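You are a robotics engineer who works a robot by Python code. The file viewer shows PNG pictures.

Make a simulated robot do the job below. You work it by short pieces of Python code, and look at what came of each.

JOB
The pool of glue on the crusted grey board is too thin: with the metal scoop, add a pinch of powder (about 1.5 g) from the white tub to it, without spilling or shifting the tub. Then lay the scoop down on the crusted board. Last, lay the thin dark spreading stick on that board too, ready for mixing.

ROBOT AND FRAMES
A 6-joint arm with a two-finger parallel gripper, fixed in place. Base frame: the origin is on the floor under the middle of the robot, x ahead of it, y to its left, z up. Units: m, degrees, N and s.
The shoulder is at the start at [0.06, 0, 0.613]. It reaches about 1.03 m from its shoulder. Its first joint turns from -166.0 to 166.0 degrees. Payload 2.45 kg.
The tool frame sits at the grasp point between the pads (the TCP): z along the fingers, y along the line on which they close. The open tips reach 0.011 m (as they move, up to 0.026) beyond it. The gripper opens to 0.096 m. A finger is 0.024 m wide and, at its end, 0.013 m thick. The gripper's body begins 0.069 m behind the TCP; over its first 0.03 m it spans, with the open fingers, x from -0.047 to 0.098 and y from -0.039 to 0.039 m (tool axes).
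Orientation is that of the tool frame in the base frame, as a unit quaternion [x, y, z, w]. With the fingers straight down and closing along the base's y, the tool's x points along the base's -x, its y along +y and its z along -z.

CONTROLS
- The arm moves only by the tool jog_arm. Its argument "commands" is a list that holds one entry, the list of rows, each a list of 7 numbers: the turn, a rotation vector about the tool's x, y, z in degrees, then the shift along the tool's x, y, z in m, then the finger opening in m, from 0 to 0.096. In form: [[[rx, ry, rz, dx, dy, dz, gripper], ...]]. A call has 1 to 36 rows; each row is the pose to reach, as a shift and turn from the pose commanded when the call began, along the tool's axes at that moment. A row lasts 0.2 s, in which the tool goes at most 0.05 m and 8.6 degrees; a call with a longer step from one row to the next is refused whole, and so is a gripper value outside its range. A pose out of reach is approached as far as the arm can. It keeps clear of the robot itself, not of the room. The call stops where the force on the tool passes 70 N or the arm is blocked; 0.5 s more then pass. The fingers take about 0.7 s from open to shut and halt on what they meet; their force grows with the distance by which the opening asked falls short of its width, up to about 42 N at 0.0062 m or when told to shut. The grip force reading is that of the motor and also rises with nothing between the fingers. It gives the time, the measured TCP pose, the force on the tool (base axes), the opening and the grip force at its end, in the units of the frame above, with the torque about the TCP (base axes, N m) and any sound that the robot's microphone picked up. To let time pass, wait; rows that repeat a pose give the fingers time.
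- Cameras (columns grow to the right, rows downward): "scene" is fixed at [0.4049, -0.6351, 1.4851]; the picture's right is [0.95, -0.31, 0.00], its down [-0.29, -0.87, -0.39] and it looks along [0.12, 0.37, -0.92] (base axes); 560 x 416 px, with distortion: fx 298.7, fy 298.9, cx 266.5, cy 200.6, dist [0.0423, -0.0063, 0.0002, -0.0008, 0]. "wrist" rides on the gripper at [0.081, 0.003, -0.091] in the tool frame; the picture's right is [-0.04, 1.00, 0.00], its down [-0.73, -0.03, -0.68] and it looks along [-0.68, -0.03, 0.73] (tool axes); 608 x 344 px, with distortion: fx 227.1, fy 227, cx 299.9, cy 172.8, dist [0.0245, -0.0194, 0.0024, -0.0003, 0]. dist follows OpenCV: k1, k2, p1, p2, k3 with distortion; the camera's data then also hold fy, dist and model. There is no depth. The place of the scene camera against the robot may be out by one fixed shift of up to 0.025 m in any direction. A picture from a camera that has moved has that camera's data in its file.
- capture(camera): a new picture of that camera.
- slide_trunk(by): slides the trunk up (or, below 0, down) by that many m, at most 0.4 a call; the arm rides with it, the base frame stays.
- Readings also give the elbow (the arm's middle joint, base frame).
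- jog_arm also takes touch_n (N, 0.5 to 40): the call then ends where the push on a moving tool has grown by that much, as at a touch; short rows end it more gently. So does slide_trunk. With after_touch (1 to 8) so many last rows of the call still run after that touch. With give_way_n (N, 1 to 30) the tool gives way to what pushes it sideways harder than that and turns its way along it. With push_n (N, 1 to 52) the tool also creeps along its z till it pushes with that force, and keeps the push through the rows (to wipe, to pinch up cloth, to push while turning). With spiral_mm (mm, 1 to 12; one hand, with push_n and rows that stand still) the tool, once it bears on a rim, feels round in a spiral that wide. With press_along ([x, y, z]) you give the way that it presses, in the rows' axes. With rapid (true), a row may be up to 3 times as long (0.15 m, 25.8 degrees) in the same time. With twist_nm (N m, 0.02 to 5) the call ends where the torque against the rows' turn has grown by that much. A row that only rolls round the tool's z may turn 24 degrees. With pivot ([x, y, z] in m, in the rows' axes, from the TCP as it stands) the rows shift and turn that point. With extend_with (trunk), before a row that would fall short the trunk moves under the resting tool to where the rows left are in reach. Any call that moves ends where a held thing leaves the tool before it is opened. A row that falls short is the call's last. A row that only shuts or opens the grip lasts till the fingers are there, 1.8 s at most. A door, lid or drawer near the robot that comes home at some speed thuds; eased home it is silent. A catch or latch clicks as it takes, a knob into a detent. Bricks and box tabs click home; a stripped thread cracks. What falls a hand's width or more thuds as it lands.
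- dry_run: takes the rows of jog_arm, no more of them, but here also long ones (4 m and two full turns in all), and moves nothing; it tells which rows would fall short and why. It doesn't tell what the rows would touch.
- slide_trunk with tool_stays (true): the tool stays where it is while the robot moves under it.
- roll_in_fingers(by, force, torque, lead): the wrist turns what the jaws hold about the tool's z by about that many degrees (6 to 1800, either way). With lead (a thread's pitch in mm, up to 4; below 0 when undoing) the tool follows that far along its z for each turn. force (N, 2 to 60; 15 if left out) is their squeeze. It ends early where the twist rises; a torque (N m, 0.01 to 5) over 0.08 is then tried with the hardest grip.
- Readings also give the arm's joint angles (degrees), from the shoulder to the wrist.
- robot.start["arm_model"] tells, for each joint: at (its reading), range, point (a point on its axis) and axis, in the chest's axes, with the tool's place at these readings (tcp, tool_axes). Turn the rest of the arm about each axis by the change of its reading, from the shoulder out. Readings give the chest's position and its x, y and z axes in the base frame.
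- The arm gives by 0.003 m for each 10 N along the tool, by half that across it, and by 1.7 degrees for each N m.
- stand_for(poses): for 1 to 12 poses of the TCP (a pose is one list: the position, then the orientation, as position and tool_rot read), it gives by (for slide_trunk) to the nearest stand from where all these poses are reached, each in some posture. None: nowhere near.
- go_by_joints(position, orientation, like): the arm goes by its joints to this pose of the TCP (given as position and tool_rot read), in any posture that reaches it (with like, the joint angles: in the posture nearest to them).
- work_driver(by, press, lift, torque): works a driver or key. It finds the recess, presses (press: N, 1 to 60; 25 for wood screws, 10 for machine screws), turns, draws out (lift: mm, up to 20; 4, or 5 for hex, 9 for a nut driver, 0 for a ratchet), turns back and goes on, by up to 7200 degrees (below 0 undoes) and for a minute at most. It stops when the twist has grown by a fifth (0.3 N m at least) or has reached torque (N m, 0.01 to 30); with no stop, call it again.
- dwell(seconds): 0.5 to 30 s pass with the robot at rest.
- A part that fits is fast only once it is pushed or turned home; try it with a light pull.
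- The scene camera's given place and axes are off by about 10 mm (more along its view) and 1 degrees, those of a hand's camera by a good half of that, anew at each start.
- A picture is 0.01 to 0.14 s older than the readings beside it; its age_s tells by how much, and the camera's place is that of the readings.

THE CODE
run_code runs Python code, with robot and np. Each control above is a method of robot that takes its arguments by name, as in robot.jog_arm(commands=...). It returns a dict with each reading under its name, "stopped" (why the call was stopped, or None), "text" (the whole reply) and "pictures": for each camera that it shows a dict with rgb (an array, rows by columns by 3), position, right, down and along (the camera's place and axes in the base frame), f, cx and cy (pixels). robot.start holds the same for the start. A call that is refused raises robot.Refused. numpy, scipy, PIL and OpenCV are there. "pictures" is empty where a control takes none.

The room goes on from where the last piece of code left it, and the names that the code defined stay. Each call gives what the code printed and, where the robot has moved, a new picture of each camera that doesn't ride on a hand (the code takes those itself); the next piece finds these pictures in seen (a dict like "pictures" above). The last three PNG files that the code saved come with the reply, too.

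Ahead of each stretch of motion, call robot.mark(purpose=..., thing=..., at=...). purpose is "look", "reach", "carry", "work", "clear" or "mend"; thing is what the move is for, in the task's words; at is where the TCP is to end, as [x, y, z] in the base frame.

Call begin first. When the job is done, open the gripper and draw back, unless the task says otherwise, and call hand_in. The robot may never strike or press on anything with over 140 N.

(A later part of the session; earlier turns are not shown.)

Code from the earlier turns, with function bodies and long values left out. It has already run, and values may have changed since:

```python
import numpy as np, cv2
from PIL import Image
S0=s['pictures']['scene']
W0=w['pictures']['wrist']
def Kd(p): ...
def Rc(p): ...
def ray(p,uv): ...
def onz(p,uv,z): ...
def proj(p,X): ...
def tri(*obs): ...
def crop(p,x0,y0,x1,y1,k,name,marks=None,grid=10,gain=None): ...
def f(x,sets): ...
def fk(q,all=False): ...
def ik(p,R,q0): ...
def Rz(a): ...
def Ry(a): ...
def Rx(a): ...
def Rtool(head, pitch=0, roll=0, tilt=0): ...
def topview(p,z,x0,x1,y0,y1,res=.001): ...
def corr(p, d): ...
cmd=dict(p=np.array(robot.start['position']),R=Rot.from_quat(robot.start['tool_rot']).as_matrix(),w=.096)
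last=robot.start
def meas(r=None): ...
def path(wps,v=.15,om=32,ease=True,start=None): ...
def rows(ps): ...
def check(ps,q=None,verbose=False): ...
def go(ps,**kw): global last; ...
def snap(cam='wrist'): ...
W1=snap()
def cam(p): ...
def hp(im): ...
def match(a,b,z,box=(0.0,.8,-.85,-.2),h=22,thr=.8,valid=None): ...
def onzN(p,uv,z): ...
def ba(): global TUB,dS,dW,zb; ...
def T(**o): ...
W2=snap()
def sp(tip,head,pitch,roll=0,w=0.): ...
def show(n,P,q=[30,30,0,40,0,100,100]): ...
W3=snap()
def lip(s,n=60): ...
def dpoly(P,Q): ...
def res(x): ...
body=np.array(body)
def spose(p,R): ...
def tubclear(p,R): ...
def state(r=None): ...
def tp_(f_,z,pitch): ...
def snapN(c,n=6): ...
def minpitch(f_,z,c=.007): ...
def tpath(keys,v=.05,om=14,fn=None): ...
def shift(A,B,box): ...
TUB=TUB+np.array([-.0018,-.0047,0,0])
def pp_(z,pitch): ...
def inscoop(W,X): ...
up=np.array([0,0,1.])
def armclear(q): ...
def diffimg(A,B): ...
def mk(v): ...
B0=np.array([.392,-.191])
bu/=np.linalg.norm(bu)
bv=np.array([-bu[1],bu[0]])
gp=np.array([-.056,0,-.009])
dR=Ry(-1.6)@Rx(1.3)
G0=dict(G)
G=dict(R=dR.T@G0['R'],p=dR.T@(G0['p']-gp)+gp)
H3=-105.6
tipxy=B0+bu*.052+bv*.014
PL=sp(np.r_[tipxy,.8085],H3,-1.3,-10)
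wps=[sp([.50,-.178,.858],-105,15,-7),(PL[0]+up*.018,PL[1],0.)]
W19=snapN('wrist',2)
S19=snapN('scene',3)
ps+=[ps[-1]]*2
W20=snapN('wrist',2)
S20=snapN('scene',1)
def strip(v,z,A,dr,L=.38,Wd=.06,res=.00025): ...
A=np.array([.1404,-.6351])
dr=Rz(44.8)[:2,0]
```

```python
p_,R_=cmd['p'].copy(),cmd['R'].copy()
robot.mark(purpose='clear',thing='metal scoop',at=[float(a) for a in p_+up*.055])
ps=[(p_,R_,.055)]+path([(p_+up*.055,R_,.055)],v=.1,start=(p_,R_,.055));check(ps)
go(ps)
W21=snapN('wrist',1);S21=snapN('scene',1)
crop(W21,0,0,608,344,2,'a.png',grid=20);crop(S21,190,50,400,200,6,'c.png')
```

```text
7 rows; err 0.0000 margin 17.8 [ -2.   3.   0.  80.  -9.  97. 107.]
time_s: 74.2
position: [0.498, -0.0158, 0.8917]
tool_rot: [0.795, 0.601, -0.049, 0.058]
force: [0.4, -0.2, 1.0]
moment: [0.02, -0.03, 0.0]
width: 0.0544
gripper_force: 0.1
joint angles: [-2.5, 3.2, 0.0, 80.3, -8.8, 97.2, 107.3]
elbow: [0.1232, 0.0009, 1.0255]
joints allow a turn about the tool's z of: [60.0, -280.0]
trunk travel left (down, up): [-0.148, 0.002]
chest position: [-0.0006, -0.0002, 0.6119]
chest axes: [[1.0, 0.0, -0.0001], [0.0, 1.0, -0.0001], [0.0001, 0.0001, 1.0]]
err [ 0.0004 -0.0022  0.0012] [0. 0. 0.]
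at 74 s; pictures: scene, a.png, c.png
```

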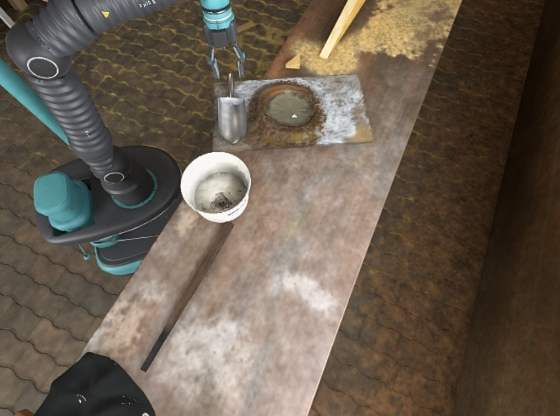

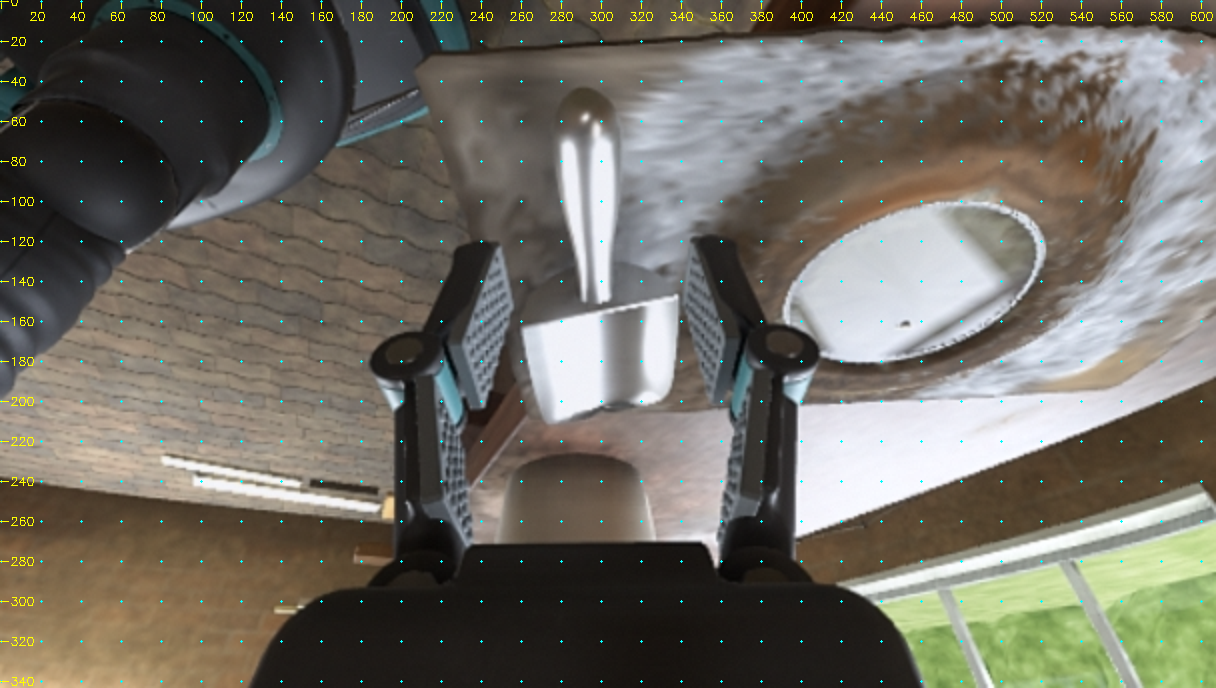

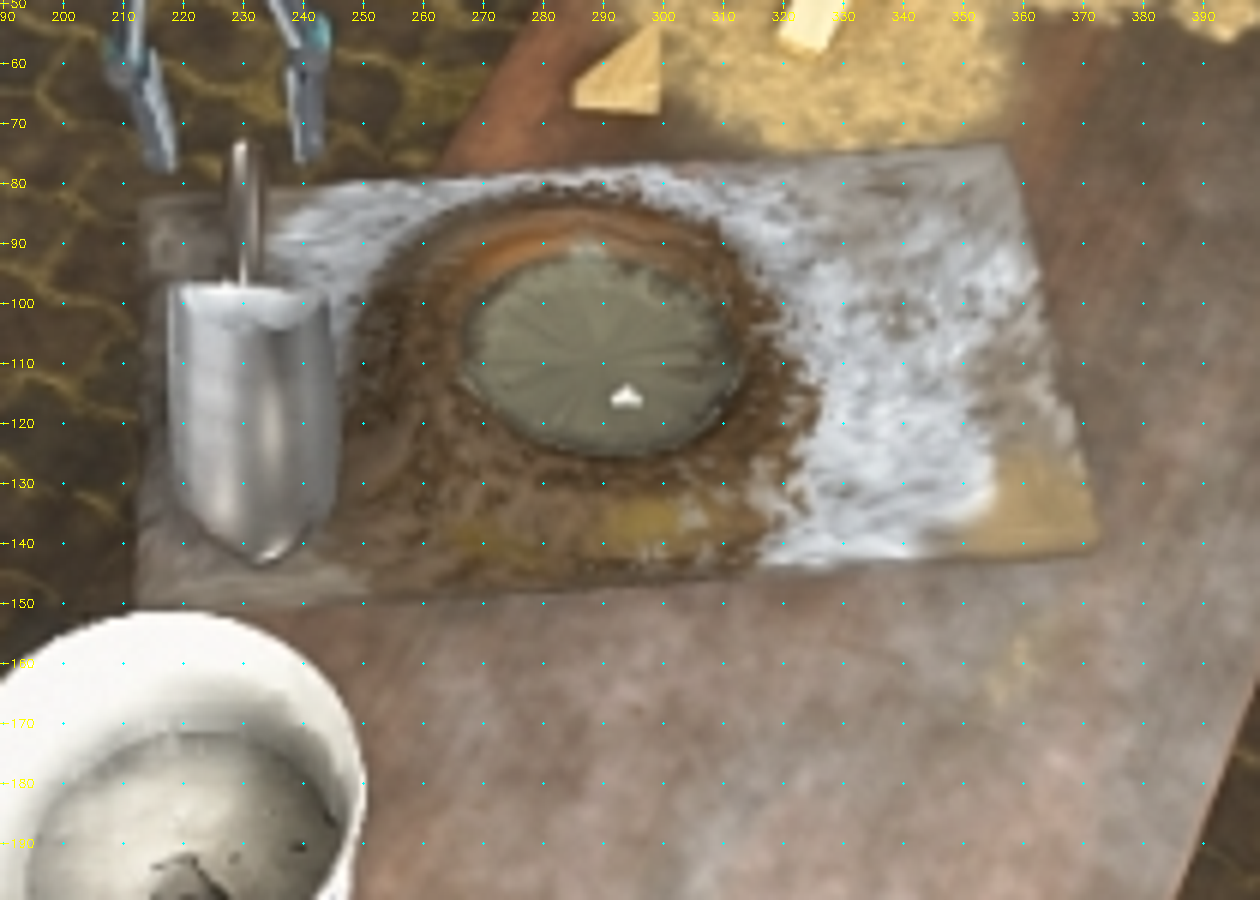

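```python
HS=43.8;TL=9;Rk=Rtool(HS,tilt=TL);ck=np.array([.2835,-.4954,.8045]);pk=ck-Rk[:,2]*.024;print(pk)
wps=[(np.array([.465,-.13,.95]),Rtool(-72,tilt=9),.055),(np.array([.32,-.42,.95]),Rtool(15,tilt=6),.052),(pk-Rk[:,2]*.035,Rk,.05)]
ps=path(wps,v=.19,om=36);check(ps)
def handclear(p,R,w):
    pts=[[x_,s*y_,z_] for x_ in(-.012,.012) for s in(1,-1) for y_ in(w/2,w/2+.02) for z_ in np.arange(.026,-.07,-.01)]+[[x_,y_,-.069] for x_ in np.linspace(-.047,.098,8) for y_ in(-.039,0,.039)]
    B=np.array(pts)@R.T+p;return dpoly(np.array([[.0625,.801],[.0775,.888],[0,.888]]),np.c_[np.hypot(*(B[:,:2]-TUB[:2]).T),B[:,2]]).min()
hc=[handclear(*P) for P in ps];print(np.round(hc,3));t_=robot.dry_run(commands=[rows(ps)])['text'];print(t_)
if min(hc)>.025 and 'every row' in t_:
    robot.mark(purpose='reach',thing='thin dark spreading stick',at=[float(a) for a in pk])
    go(ps)
    W22=snapN('wrist',2);S22=snapN('scene',1)
    crop(W22,0,0,608,344,2,'a.png',grid=20,marks=proj(cam(W22),[ck+np.r_[Rz(HS)[:2,0]*s,.005] for s in np.arange(-.04,.14,.02)]))
    Image.fromarray(np.vstack([strip(v,z,ck[:2]-.2*Rz(HS)[:2,0],Rz(HS)[:2,0]) for v,z in ((S21,.808),(W22,.809))])).save('c.png')
```

```text
[ 0.2808 -0.498   0.8282]
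24 rows; err 0.0000 margin 7.0 [  70.   21.    0.   61.    8.  102. -112.]
[0.232 0.219 0.192 0.163 0.136 0.109 0.083 0.059 0.042 0.035 0.035 0.035 0.034 0.034 0.034 0.034 0.035 0.035 0.036 0.038 0.057 0.084 0.094 0.096]
every row is in reach
time_s: 79.3
position: [0.275, -0.5021, 0.8626]
tool_rot: [-0.372, 0.925, 0.03, 0.076]
force: [-1.3, -0.1, -0.1]
moment: [-0.01, 0.04, -0.01]
width: 0.0514
gripper_force: 0.1
joint angles: [70.2, 20.7, 0.0, 61.3, 8.7, 101.7, -112.5]
elbow: [0.1218, -0.1715, 0.9872]
joints allow a turn about the tool's z of: [280.0, -60.0]
trunk travel left (down, up): [-0.148, 0.002]
chest position: [-0.0006, -0.0004, 0.6119]
chest axes: [[1.0, 0.0, -0.0001], [0.0, 1.0, 0.0003], [0.0001, -0.0003, 1.0]]
err [-0.0018 -0.0003 -0.0002] [ 0.2129 -0.3084  0.0115]
at 79 s; pictures: scene, a.png, c.png
```

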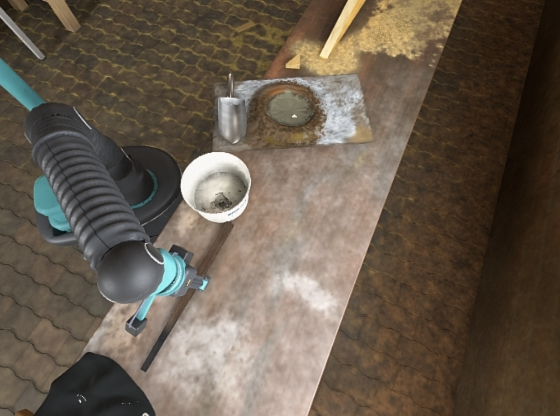

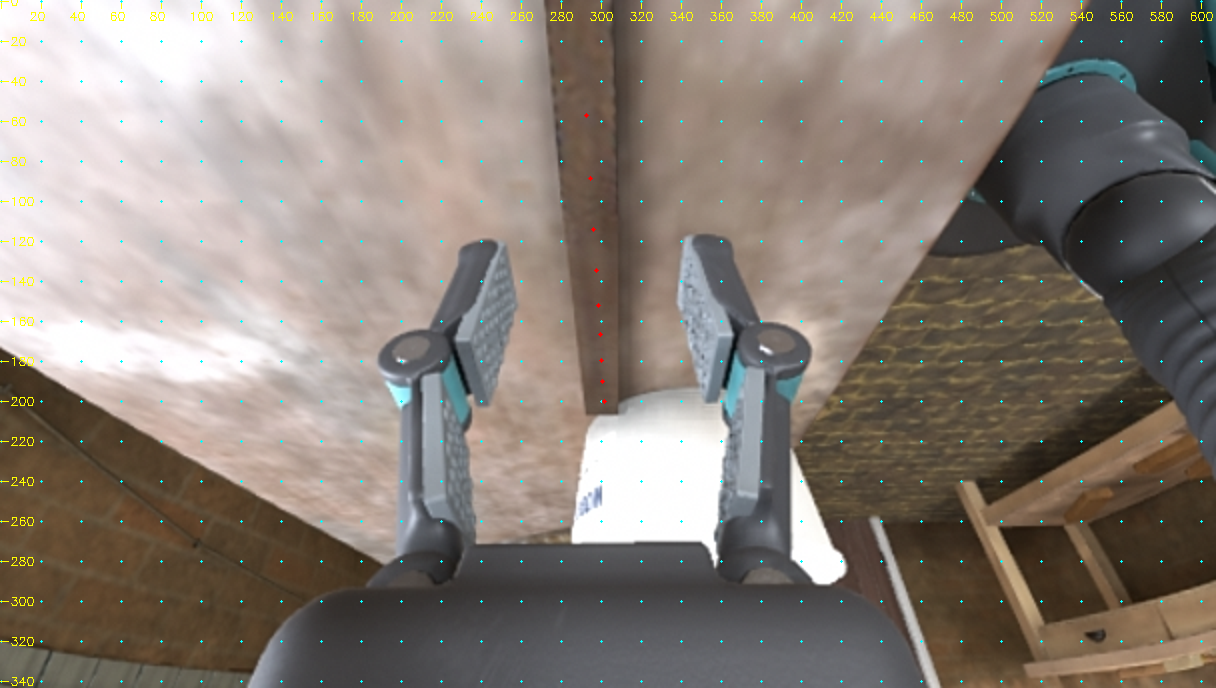

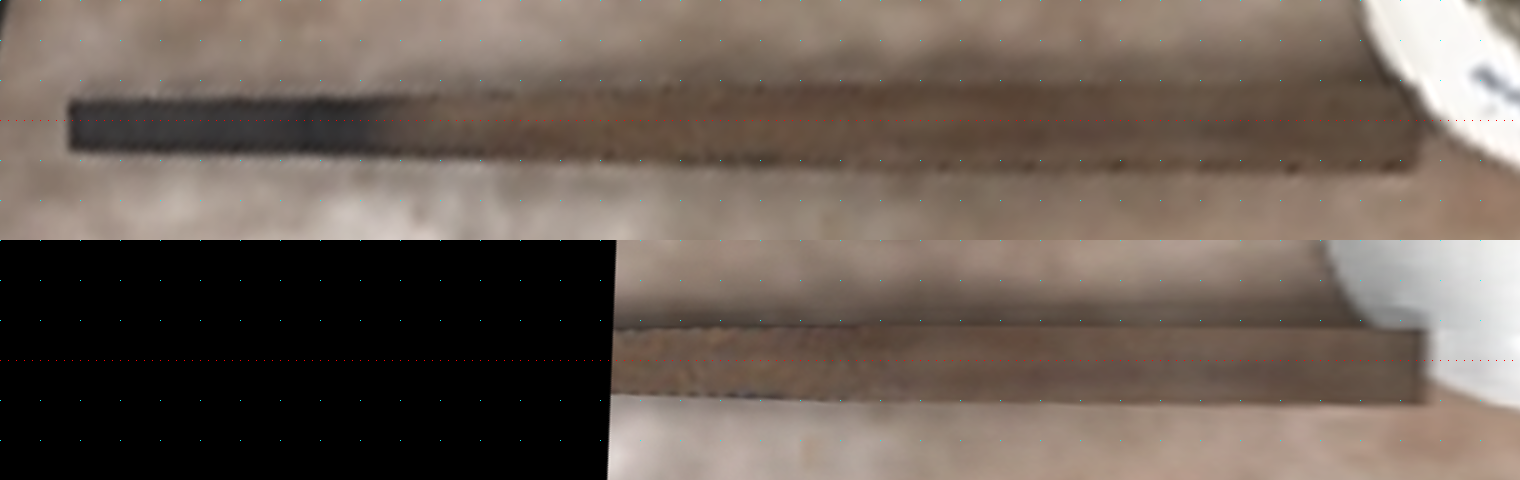

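```python
pk2=pk-Rz(HS)[:,1]*.002+up*.001;Rk=Rtool(43.5,tilt=TL)
ps=path([(pk2,Rk,.036)],v=.06)+[(pk2,Rk,0.)]
go(ps)
W23=snapN('wrist',1);S23=snapN('scene',1)
crop(W23,0,0,608,344,2,'a.png',grid=20)
```

```text
time_s: 81.4
position: [0.281, -0.4981, 0.827]
tool_rot: [-0.368, 0.926, 0.032, 0.076]
force: [0.0, -0.9, -0.5]
moment: [0.0, -0.02, 0.01]
width: 0.0198
gripper_force: 42.0
joint angles: [69.5, 19.6, 0.0, 68.1, 8.6, 96.1, -112.2]
elbow: [0.1223, -0.1652, 0.9928]
joints allow a turn about the tool's z of: [280.0, -60.0]
trunk travel left (down, up): [-0.148, 0.002]
chest position: [-0.0006, -0.0003, 0.6119]
chest axes: [[1.0, 0.0, 0.0], [0.0, 1.0, 0.0002], [0.0, -0.0002, 1.0]]
err [-0.0012  0.0013 -0.0022] [ 0.4546 -0.2027 -0.1384]
at 81 s; pictures: scene, a.png
```

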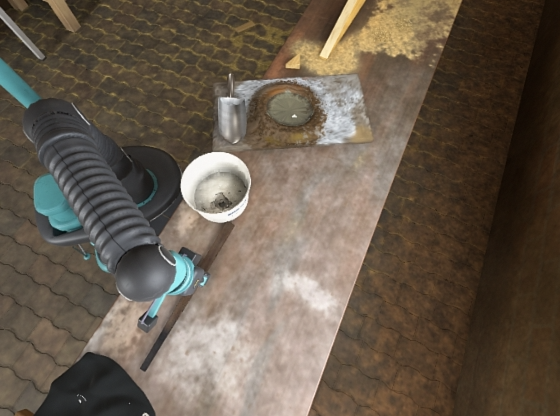

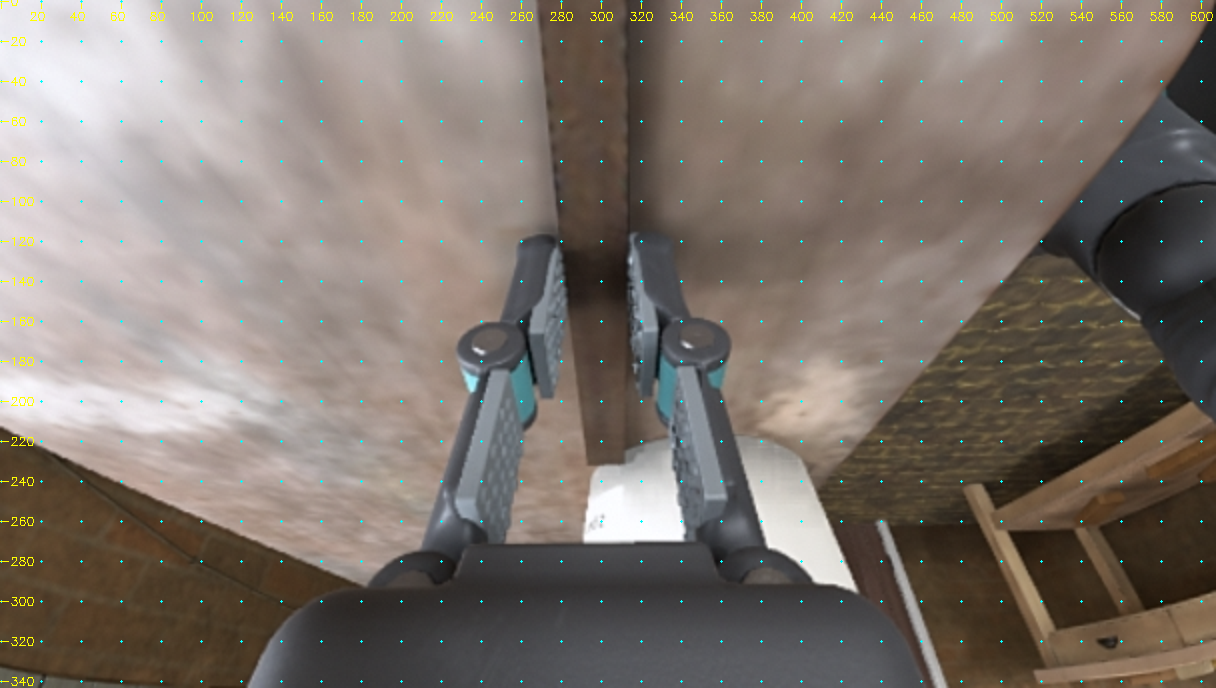

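```python
tp,tR=meas();K0=np.array([.2842,-.4961,.7997]);RK0=Rz(43.5);GK=dict(R=RK0.T@tR,p=RK0.T@(tp-K0))
def kp(o,head,pitch=0,w=0.):
    R=Rz(head)@Ry(pitch);return (np.array(o)+R@GK['p'],R@GK['R'],w)
SB=np.array([[s,y_,z_] for s in np.linspace(-.203,.136,35) for y_ in(-.01,.01) for z_ in(0,.01)])
def stickpts(p,R):
    Rs=R@GK['R'].T;return SB@Rs.T+p-Rs@GK['p']
def stickclear(p,R,w=0):
    B=stickpts(p,R);return dpoly(np.array([[.0625,.801],[.0775,.888],[0,.888]]),np.c_[np.hypot(*(B[:,:2]-TUB[:2]).T),B[:,2]]).min()
kxy=B0+bu*.296+bv*.061;HK=-.6;print(kxy)
wps=[kp([.293,-.514,.818],42),kp([.47,-.47,.855],30),kp([.635,-.335,.858],20,1),kp([.688,-.235,.848],4,3),kp(np.r_[kxy,.829],HK,3.4)]
ps=path(wps,v=.15,om=25);check(ps);sc_=[stickclear(*P) for P in ps];hc=[handclear(*P) for P in ps];print(round(stickclear(cmd['p'],cmd['R']),4),np.round(sc_,3));print(np.round(hc,3))
q=np.array(last['joint angles']);ac=[]
for P in ps: q=ik(P[0],P[1],q)[0];ac.append(min(armclear(q)[:2]))
print(np.round(ac,3));print(robot.dry_run(commands=[rows(ps)])['text'])
crop(S23,190,50,400,230,6,'c.png',marks=proj(cam(S0),stickpts(*kp(np.r_[kxy,.813],HK,3.4)[:2])[::2]))
```

```text
[ 0.6935 -0.2119]
22 rows; err 0.0052 margin -9.4 [ 19.  58.   0.  -7.   3. 124. -17.]
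0.0017 [0.006 0.017 0.021 0.029 0.045 0.059 0.071 0.078 0.081 0.08  0.076 0.067 0.056 0.041 0.023 0.01  0.004 0.016 0.035 0.06  0.078 0.084]
[0.081 0.09  0.085 0.078 0.073 0.065 0.061 0.064 0.068 0.073 0.066 0.061 0.06  0.063 0.07  0.081 0.098 0.118 0.131 0.14  0.144 0.145]
[0.145 0.146 0.142 0.134 0.124 0.112 0.094 0.074 0.058 0.043 0.03  0.019 0.008 0.008 0.016 0.025 0.037 0.05  0.065 0.076 0.088 0.09 ]
would fall short: row 15, 16, 17, 18, 19 (row 15: joint 5 at its end (1 is at the shoulder); short by 0.019 m and 1.0 degrees; another posture of the arm reaches the last pose; with extend_with the robot looks for a place from which the rows are in reach)
at 81 s; pictures: scene, c.png
```

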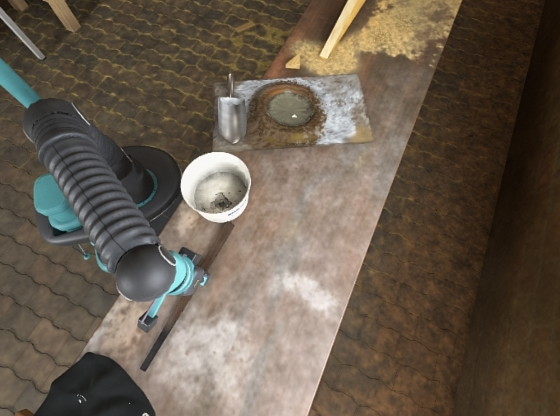

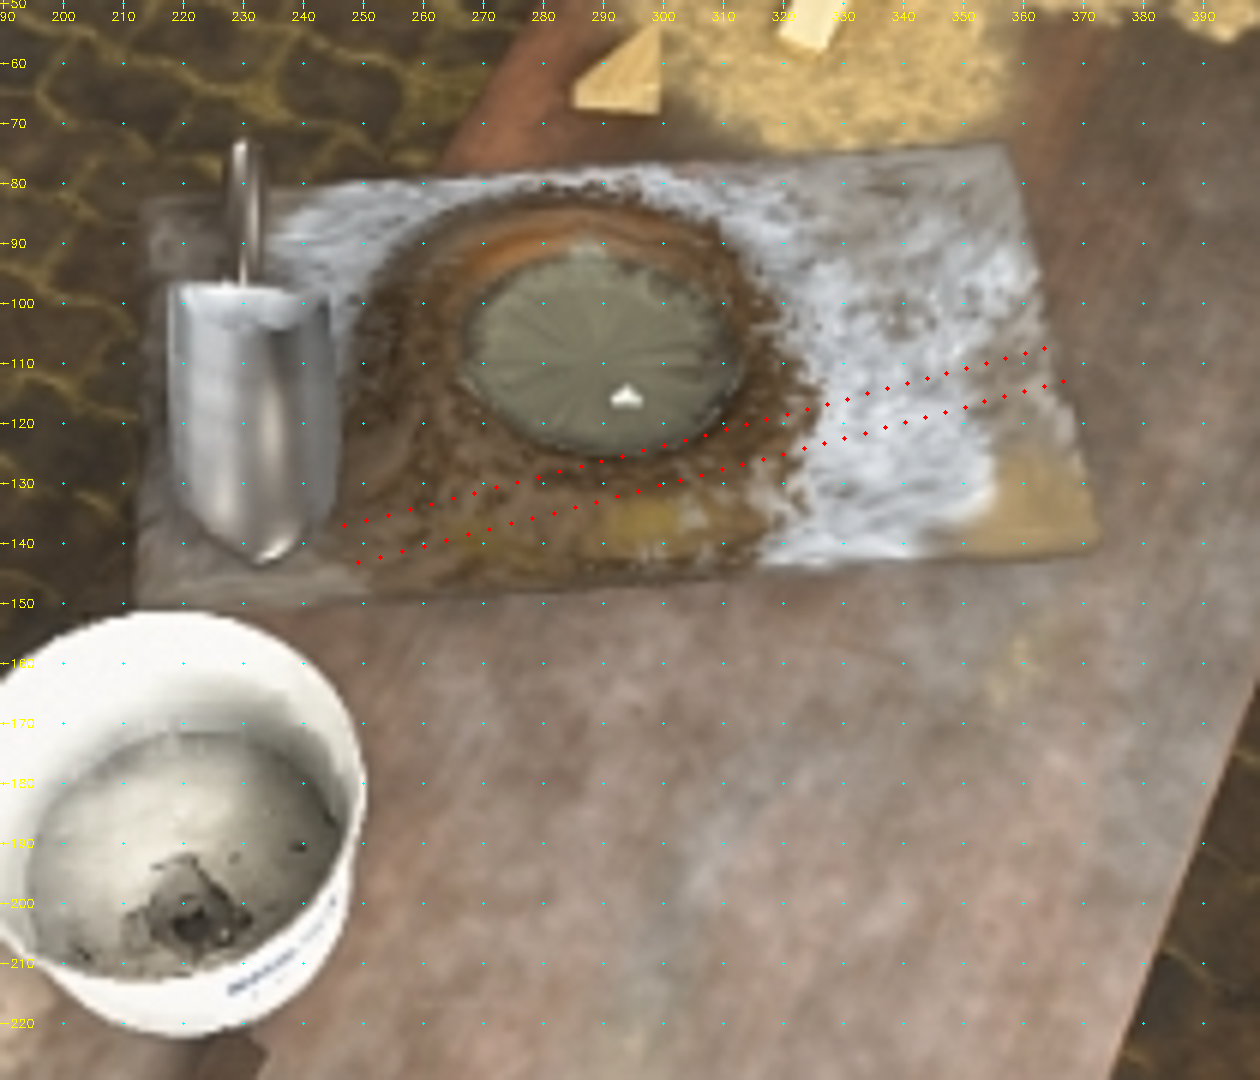

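```python
def kp(o,head,pitch=0,roll=0,w=0.):
    R=Rz(head)@Ry(pitch)@Rx(roll);return (np.array(o)+R@GK['p'],R@GK['R'],w)
kxy=np.array([.6915,-.2155])
Osc,Rsc=spose(W20['tp'],W20['tR']);SCP=body@Rsc.T+Osc
from scipy.spatial.distance import cdist
wps=[kp([.286,-.515,.818],43,0,-2),kp([.295,-.522,.88],38,-2,-9),kp([.375,-.44,.935],30,-3,-10),kp([.52,-.275,.94],12,-5,-6),kp([.635,-.218,.882],1,-4,-2),kp(np.r_[kxy,.827],HK,3.2)]
ps=path(wps,v=.15,om=25);check(ps);sc_=[stickclear(*P) for P in ps];hc=[handclear(*P) for P in ps];print(np.round(sc_,3));print(np.round(hc,3))
q=np.array(last['joint angles']);ac=[];qs=[]
for P in ps: q=ik(P[0],P[1],q)[0];ac.append(min(armclear(q)[:2]));qs.append(q[[3,5]])
print(np.round(ac,3));print(np.round(qs).T);print(np.round([cdist(stickpts(*P[:2]),SCP).min() for P in ps],3));print(robot.dry_run(commands=[rows(ps)])['text'])
```

```text
25 rows; err 0.0000 margin 12.0 [ 20.  39.   0.  32.   2. 103. -18.]
[0.006 0.017 0.019 0.021 0.025 0.033 0.042 0.047 0.047 0.046 0.044 0.041 0.039 0.036 0.034 0.033 0.03  0.02  0.008 0.018 0.036 0.052 0.068 0.077 0.08 ]
[0.082 0.094 0.106 0.113 0.104 0.085 0.063 0.05  0.045 0.044 0.046 0.047 0.047 0.049 0.06  0.077 0.095 0.11  0.101 0.099 0.103 0.114 0.128 0.138 0.142]
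[0.146 0.152 0.168 0.181 0.185 0.188 0.192 0.195 0.196 0.198 0.2   0.202 0.205 0.206 0.207 0.207 0.204 0.198 0.19  0.181 0.169 0.147 0.122 0.107 0.102]
[[ 66.  62.  59.  55.  52.  51.  52.  53.  55.  57.  58.  60.  61.  61.  60.  58.  56.  55.  55.  53.  51.  46.  40.  34.  32.]
 [ 96.  98.  98.  99. 101. 101. 101. 101. 100.  99.  98.  97.  96.  96.  95.  95.  95.  95.  94.  93.  93.  95.  98. 102. 103.]]
[0.22  0.232 0.24  0.251 0.253 0.245 0.232 0.219 0.209 0.2   0.193 0.185 0.176 0.166 0.156 0.147 0.135 0.116 0.094 0.071 0.054 0.044 0.034 0.029 0.028]
every row is in reach
at 81 s; pictures: scene
```

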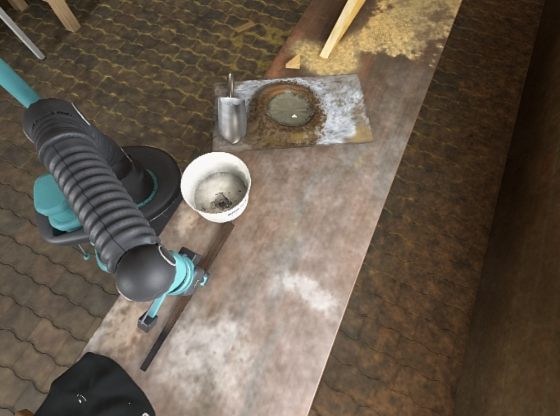

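```python
wps=[kp([.286,-.515,.818],43,0,-2),kp([.295,-.522,.88],37,-1,-7),kp([.375,-.44,.935],26,-1,-8),kp([.52,-.265,.945],7,-3,-5),kp([.625,-.214,.90],-.6,-4,-2),kp(np.r_[kxy,.827],HK,3.2)]
ps=path(wps,v=.15,om=25);check(ps);sc_=[stickclear(*P) for P in ps];print(np.round(sc_,3));t_=robot.dry_run(commands=[rows(ps)])['text'];print(t_)
if min(sc_[6:])>.03 and 'every row' in t_:
    robot.mark(purpose='carry',thing='thin dark spreading stick onto the crusted board',at=[float(a) for a in kp(np.r_[kxy,.813],HK,3.2)[0]])
    go(ps)
    W24=snapN('wrist',1);S24=snapN('scene',1)
    crop(W24,0,0,608,344,3,'a.png',grid=20);crop(S24,170,50,400,230,6,'c.png')
```

```text
25 rows; err 0.0000 margin 11.4 [ 20.  39.   0.  32.   2. 103. -18.]
[0.007 0.017 0.019 0.023 0.028 0.034 0.042 0.046 0.048 0.048 0.049 0.049 0.048 0.047 0.047 0.046 0.042 0.033 0.027 0.035 0.045 0.057 0.069 0.078 0.08 ]
every row is in reach
at 81 s; pictures: scene
```

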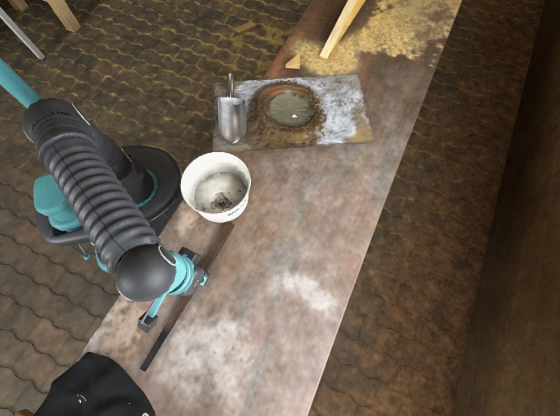

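```python
wps[4]=kp([.622,-.211,.908],-.6,-3.5,-2)
ps=path(wps,v=.15,om=25);check(ps);sc_=[stickclear(*P) for P in ps];print(np.round(sc_,3));t_=robot.dry_run(commands=[rows(ps)])['text'];print(t_)
if min(sc_[6:])>.03 and 'every row' in t_:
    robot.mark(purpose='carry',thing='thin dark spreading stick onto the crusted board',at=[float(a) for a in kp(np.r_[kxy,.813],HK,3.2)[0]])
    go(ps)
    W24=snapN('wrist',1);S24=snapN('scene',1)
    crop(W24,0,0,608,344,3,'a.png',grid=20);crop(S24,170,50,400,230,6,'c.png')
```

```text
25 rows; err 0.0000 margin 11.4 [ 20.  39.   0.  32.   2. 103. -18.]
[0.007 0.017 0.02  0.023 0.028 0.034 0.042 0.046 0.048 0.049 0.049 0.049 0.048 0.047 0.046 0.046 0.043 0.035 0.034 0.041 0.048 0.059 0.071 0.078 0.08 ]
every row is in reach
time_s: 86.8
position: [0.6896, -0.2146, 0.8563]
tool_rot: [0.01, 0.998, 0.002, 0.058]
force: [0.3, 0.3, -0.5]
moment: [-0.03, 0.0, 0.01]
width: 0.0198
gripper_force: 42.2
joint angles: [19.6, 38.9, 0.0, 31.7, 2.6, 103.2, -17.9]
elbow: [0.3382, -0.0966, 0.9105]
joints allow a turn about the tool's z of: [190.0, -150.0]
trunk travel left (down, up): [-0.148, 0.002]
chest position: [-0.0005, -0.0003, 0.6119]
chest axes: [[1.0, 0.0, -0.0002], [0.0, 1.0, 0.0001], [0.0002, -0.0001, 1.0]]
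err [0.0003 0.0001 0.0018] [ 0.1062 -0.3913 -0.3845]
at 87 s; pictures: scene, a.png, c.png
```

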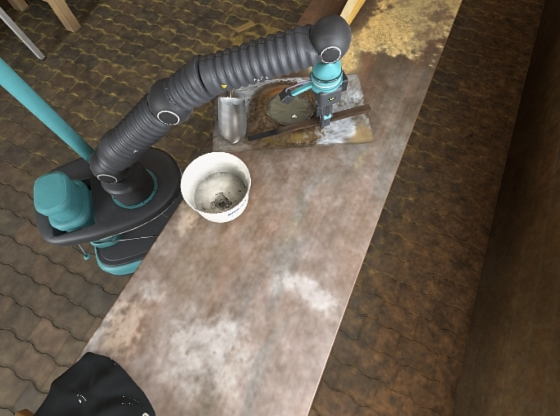

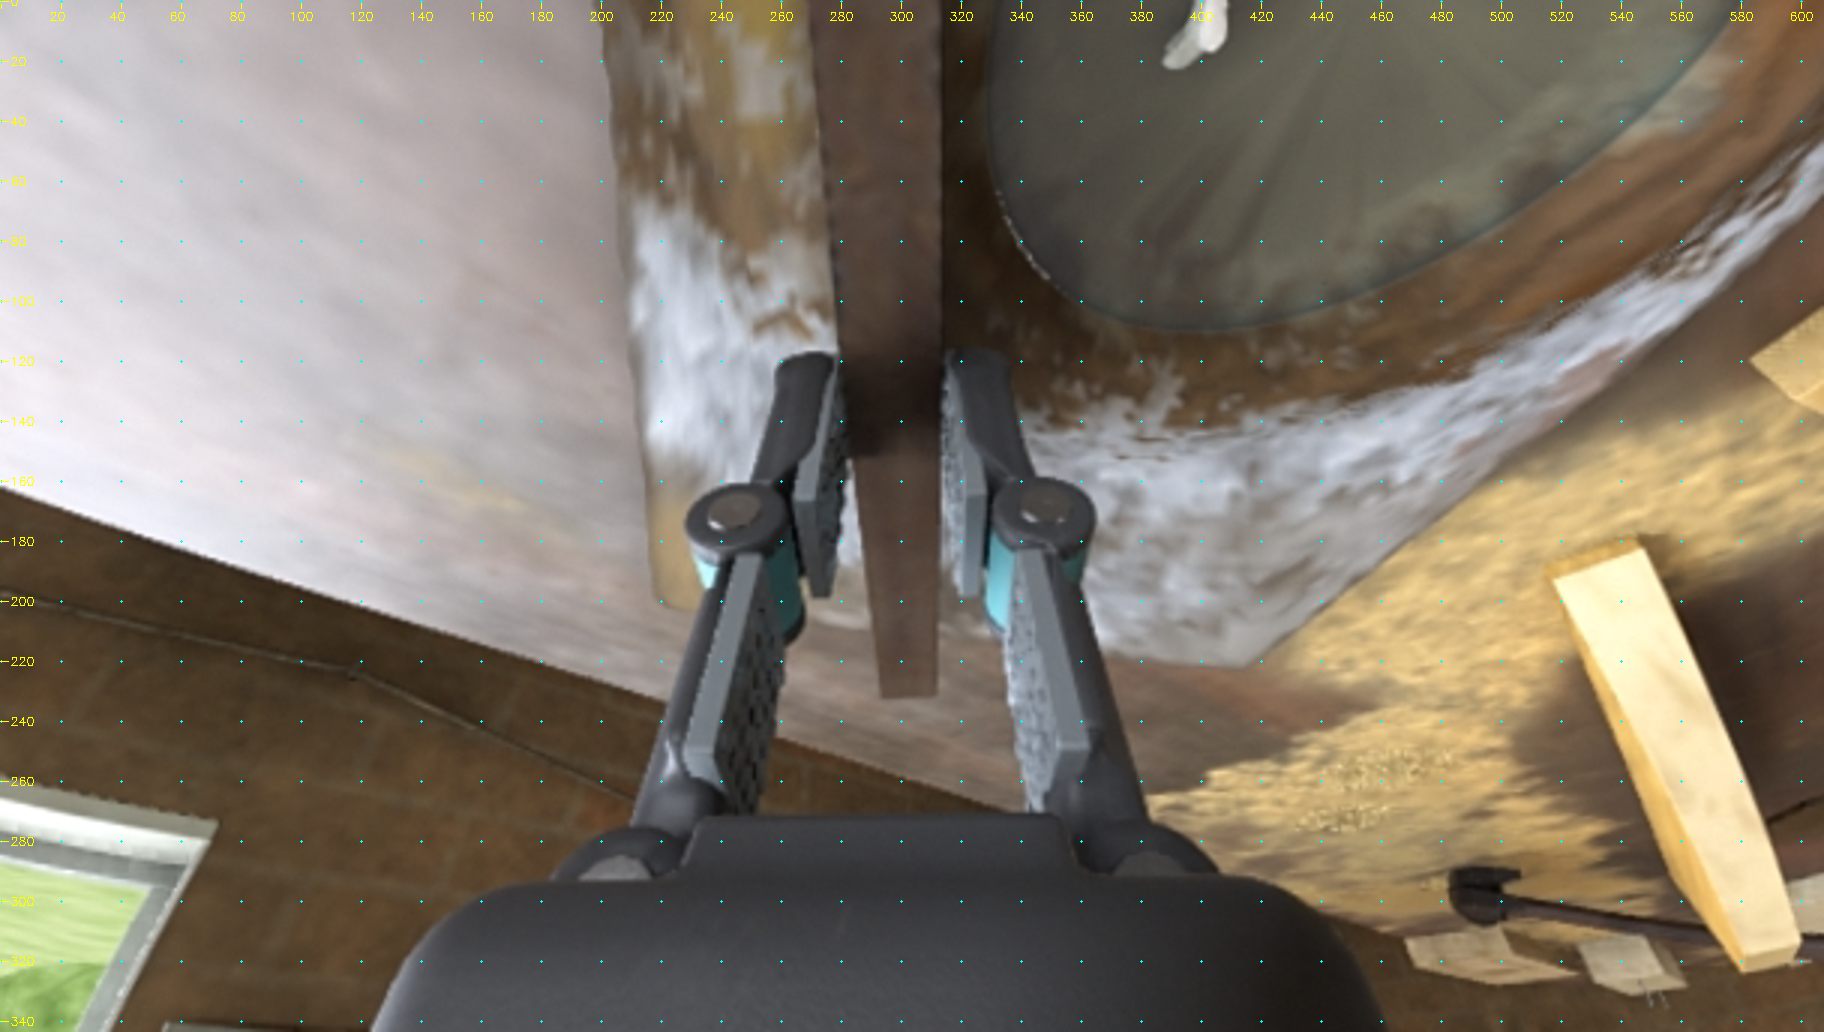

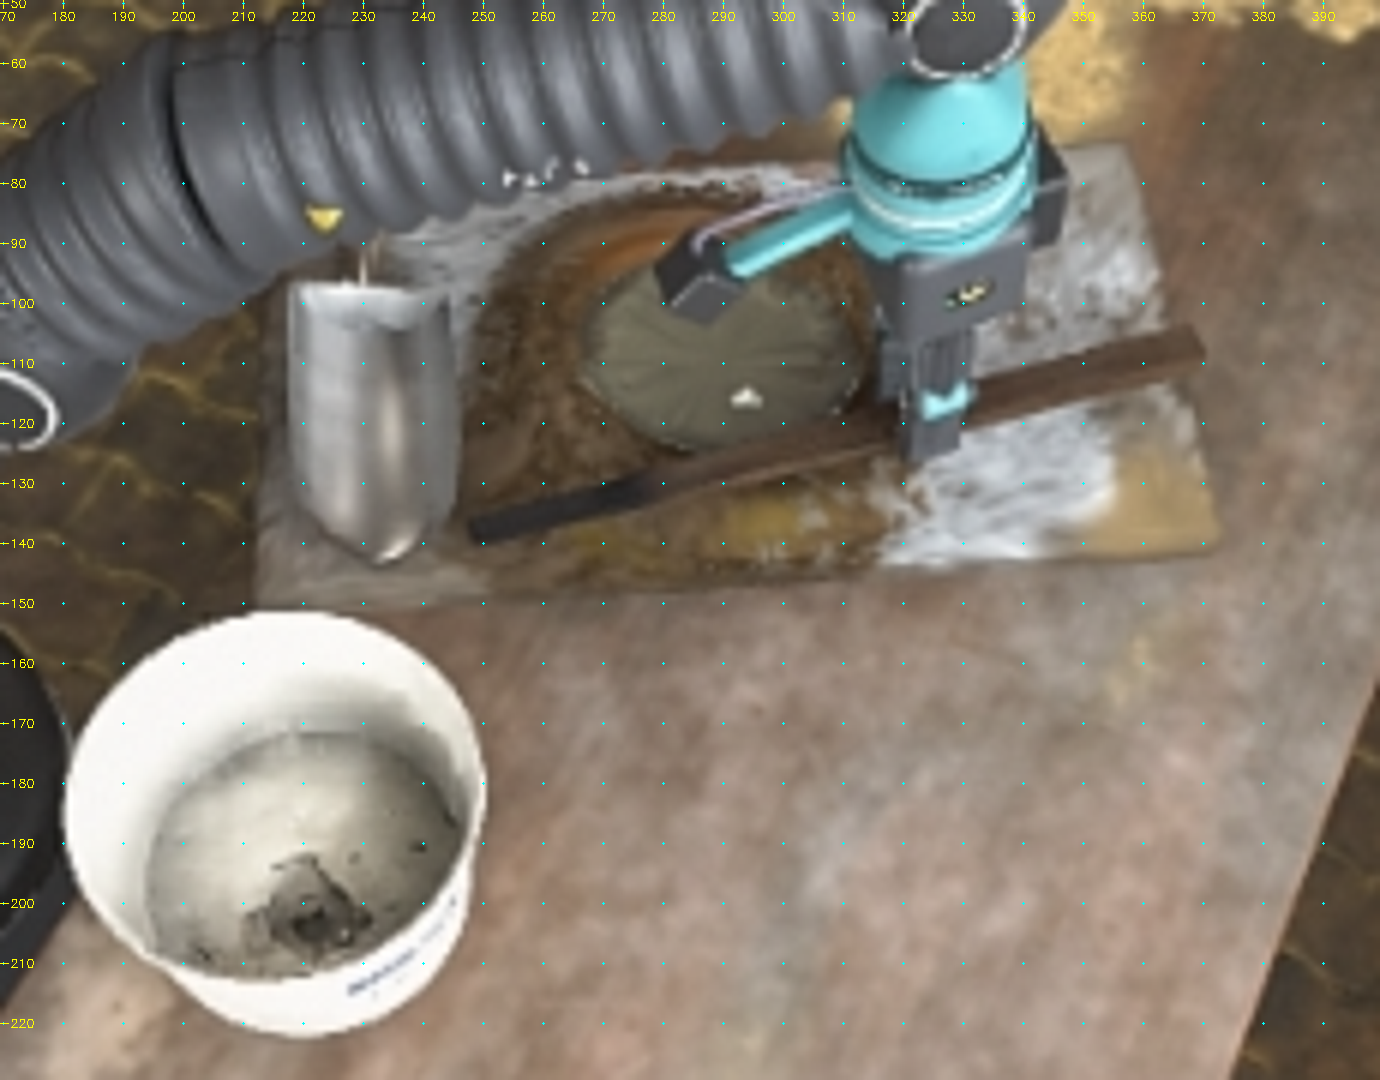

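```python
ps=path([kp(np.r_[kxy+[-.002,0],.806],HK,3.4)],v=.016);check(ps)
go(ps,touch_n=3)
W25=snapN('wrist',2);S25=snapN('scene',1)
B=stickpts(*meas());print(B[0],B[-2])
crop(W25,0,0,608,344,3,'a.png',grid=20);crop(S25,170,50,400,230,6,'c.png');crop(W25,320,0,600,140,6,'b.png',grid=20,gain=.7)
```

```text
10 rows; err 0.0000 margin 12.2 [ 20.  36.   0.  41.   2.  98. -19.]
time_s: 88.7
position: [0.6887, -0.2157, 0.8443]
tool_rot: [0.01, 0.998, 0.002, 0.058]
force: [0.2, -0.3, 0.5]
moment: [-0.01, 0.0, 0.0]
width: 0.0198
gripper_force: 41.9
joint angles: [19.8, 36.9, 0.0, 37.1, 2.6, 99.8, -18.2]
elbow: [0.326, -0.0964, 0.9233]
joints allow a turn about the tool's z of: [190.0, -150.0]
trunk travel left (down, up): [-0.148, 0.002]
chest position: [-0.0006, -0.0002, 0.6119]
chest axes: [[1.0, 0.0, -0.0001], [0.0, 1.0, 0.0], [0.0001, 0.0, 1.0]]
stopped in row 7: the force on the tool changed by as much as was asked; the commanded pose now lies on the row's line, as far along as the tool got
[ 0.4881 -0.223   0.8268] [ 0.827  -0.2088  0.8102]
at 89 s; pictures: scene, a.png, c.png, b.png
```

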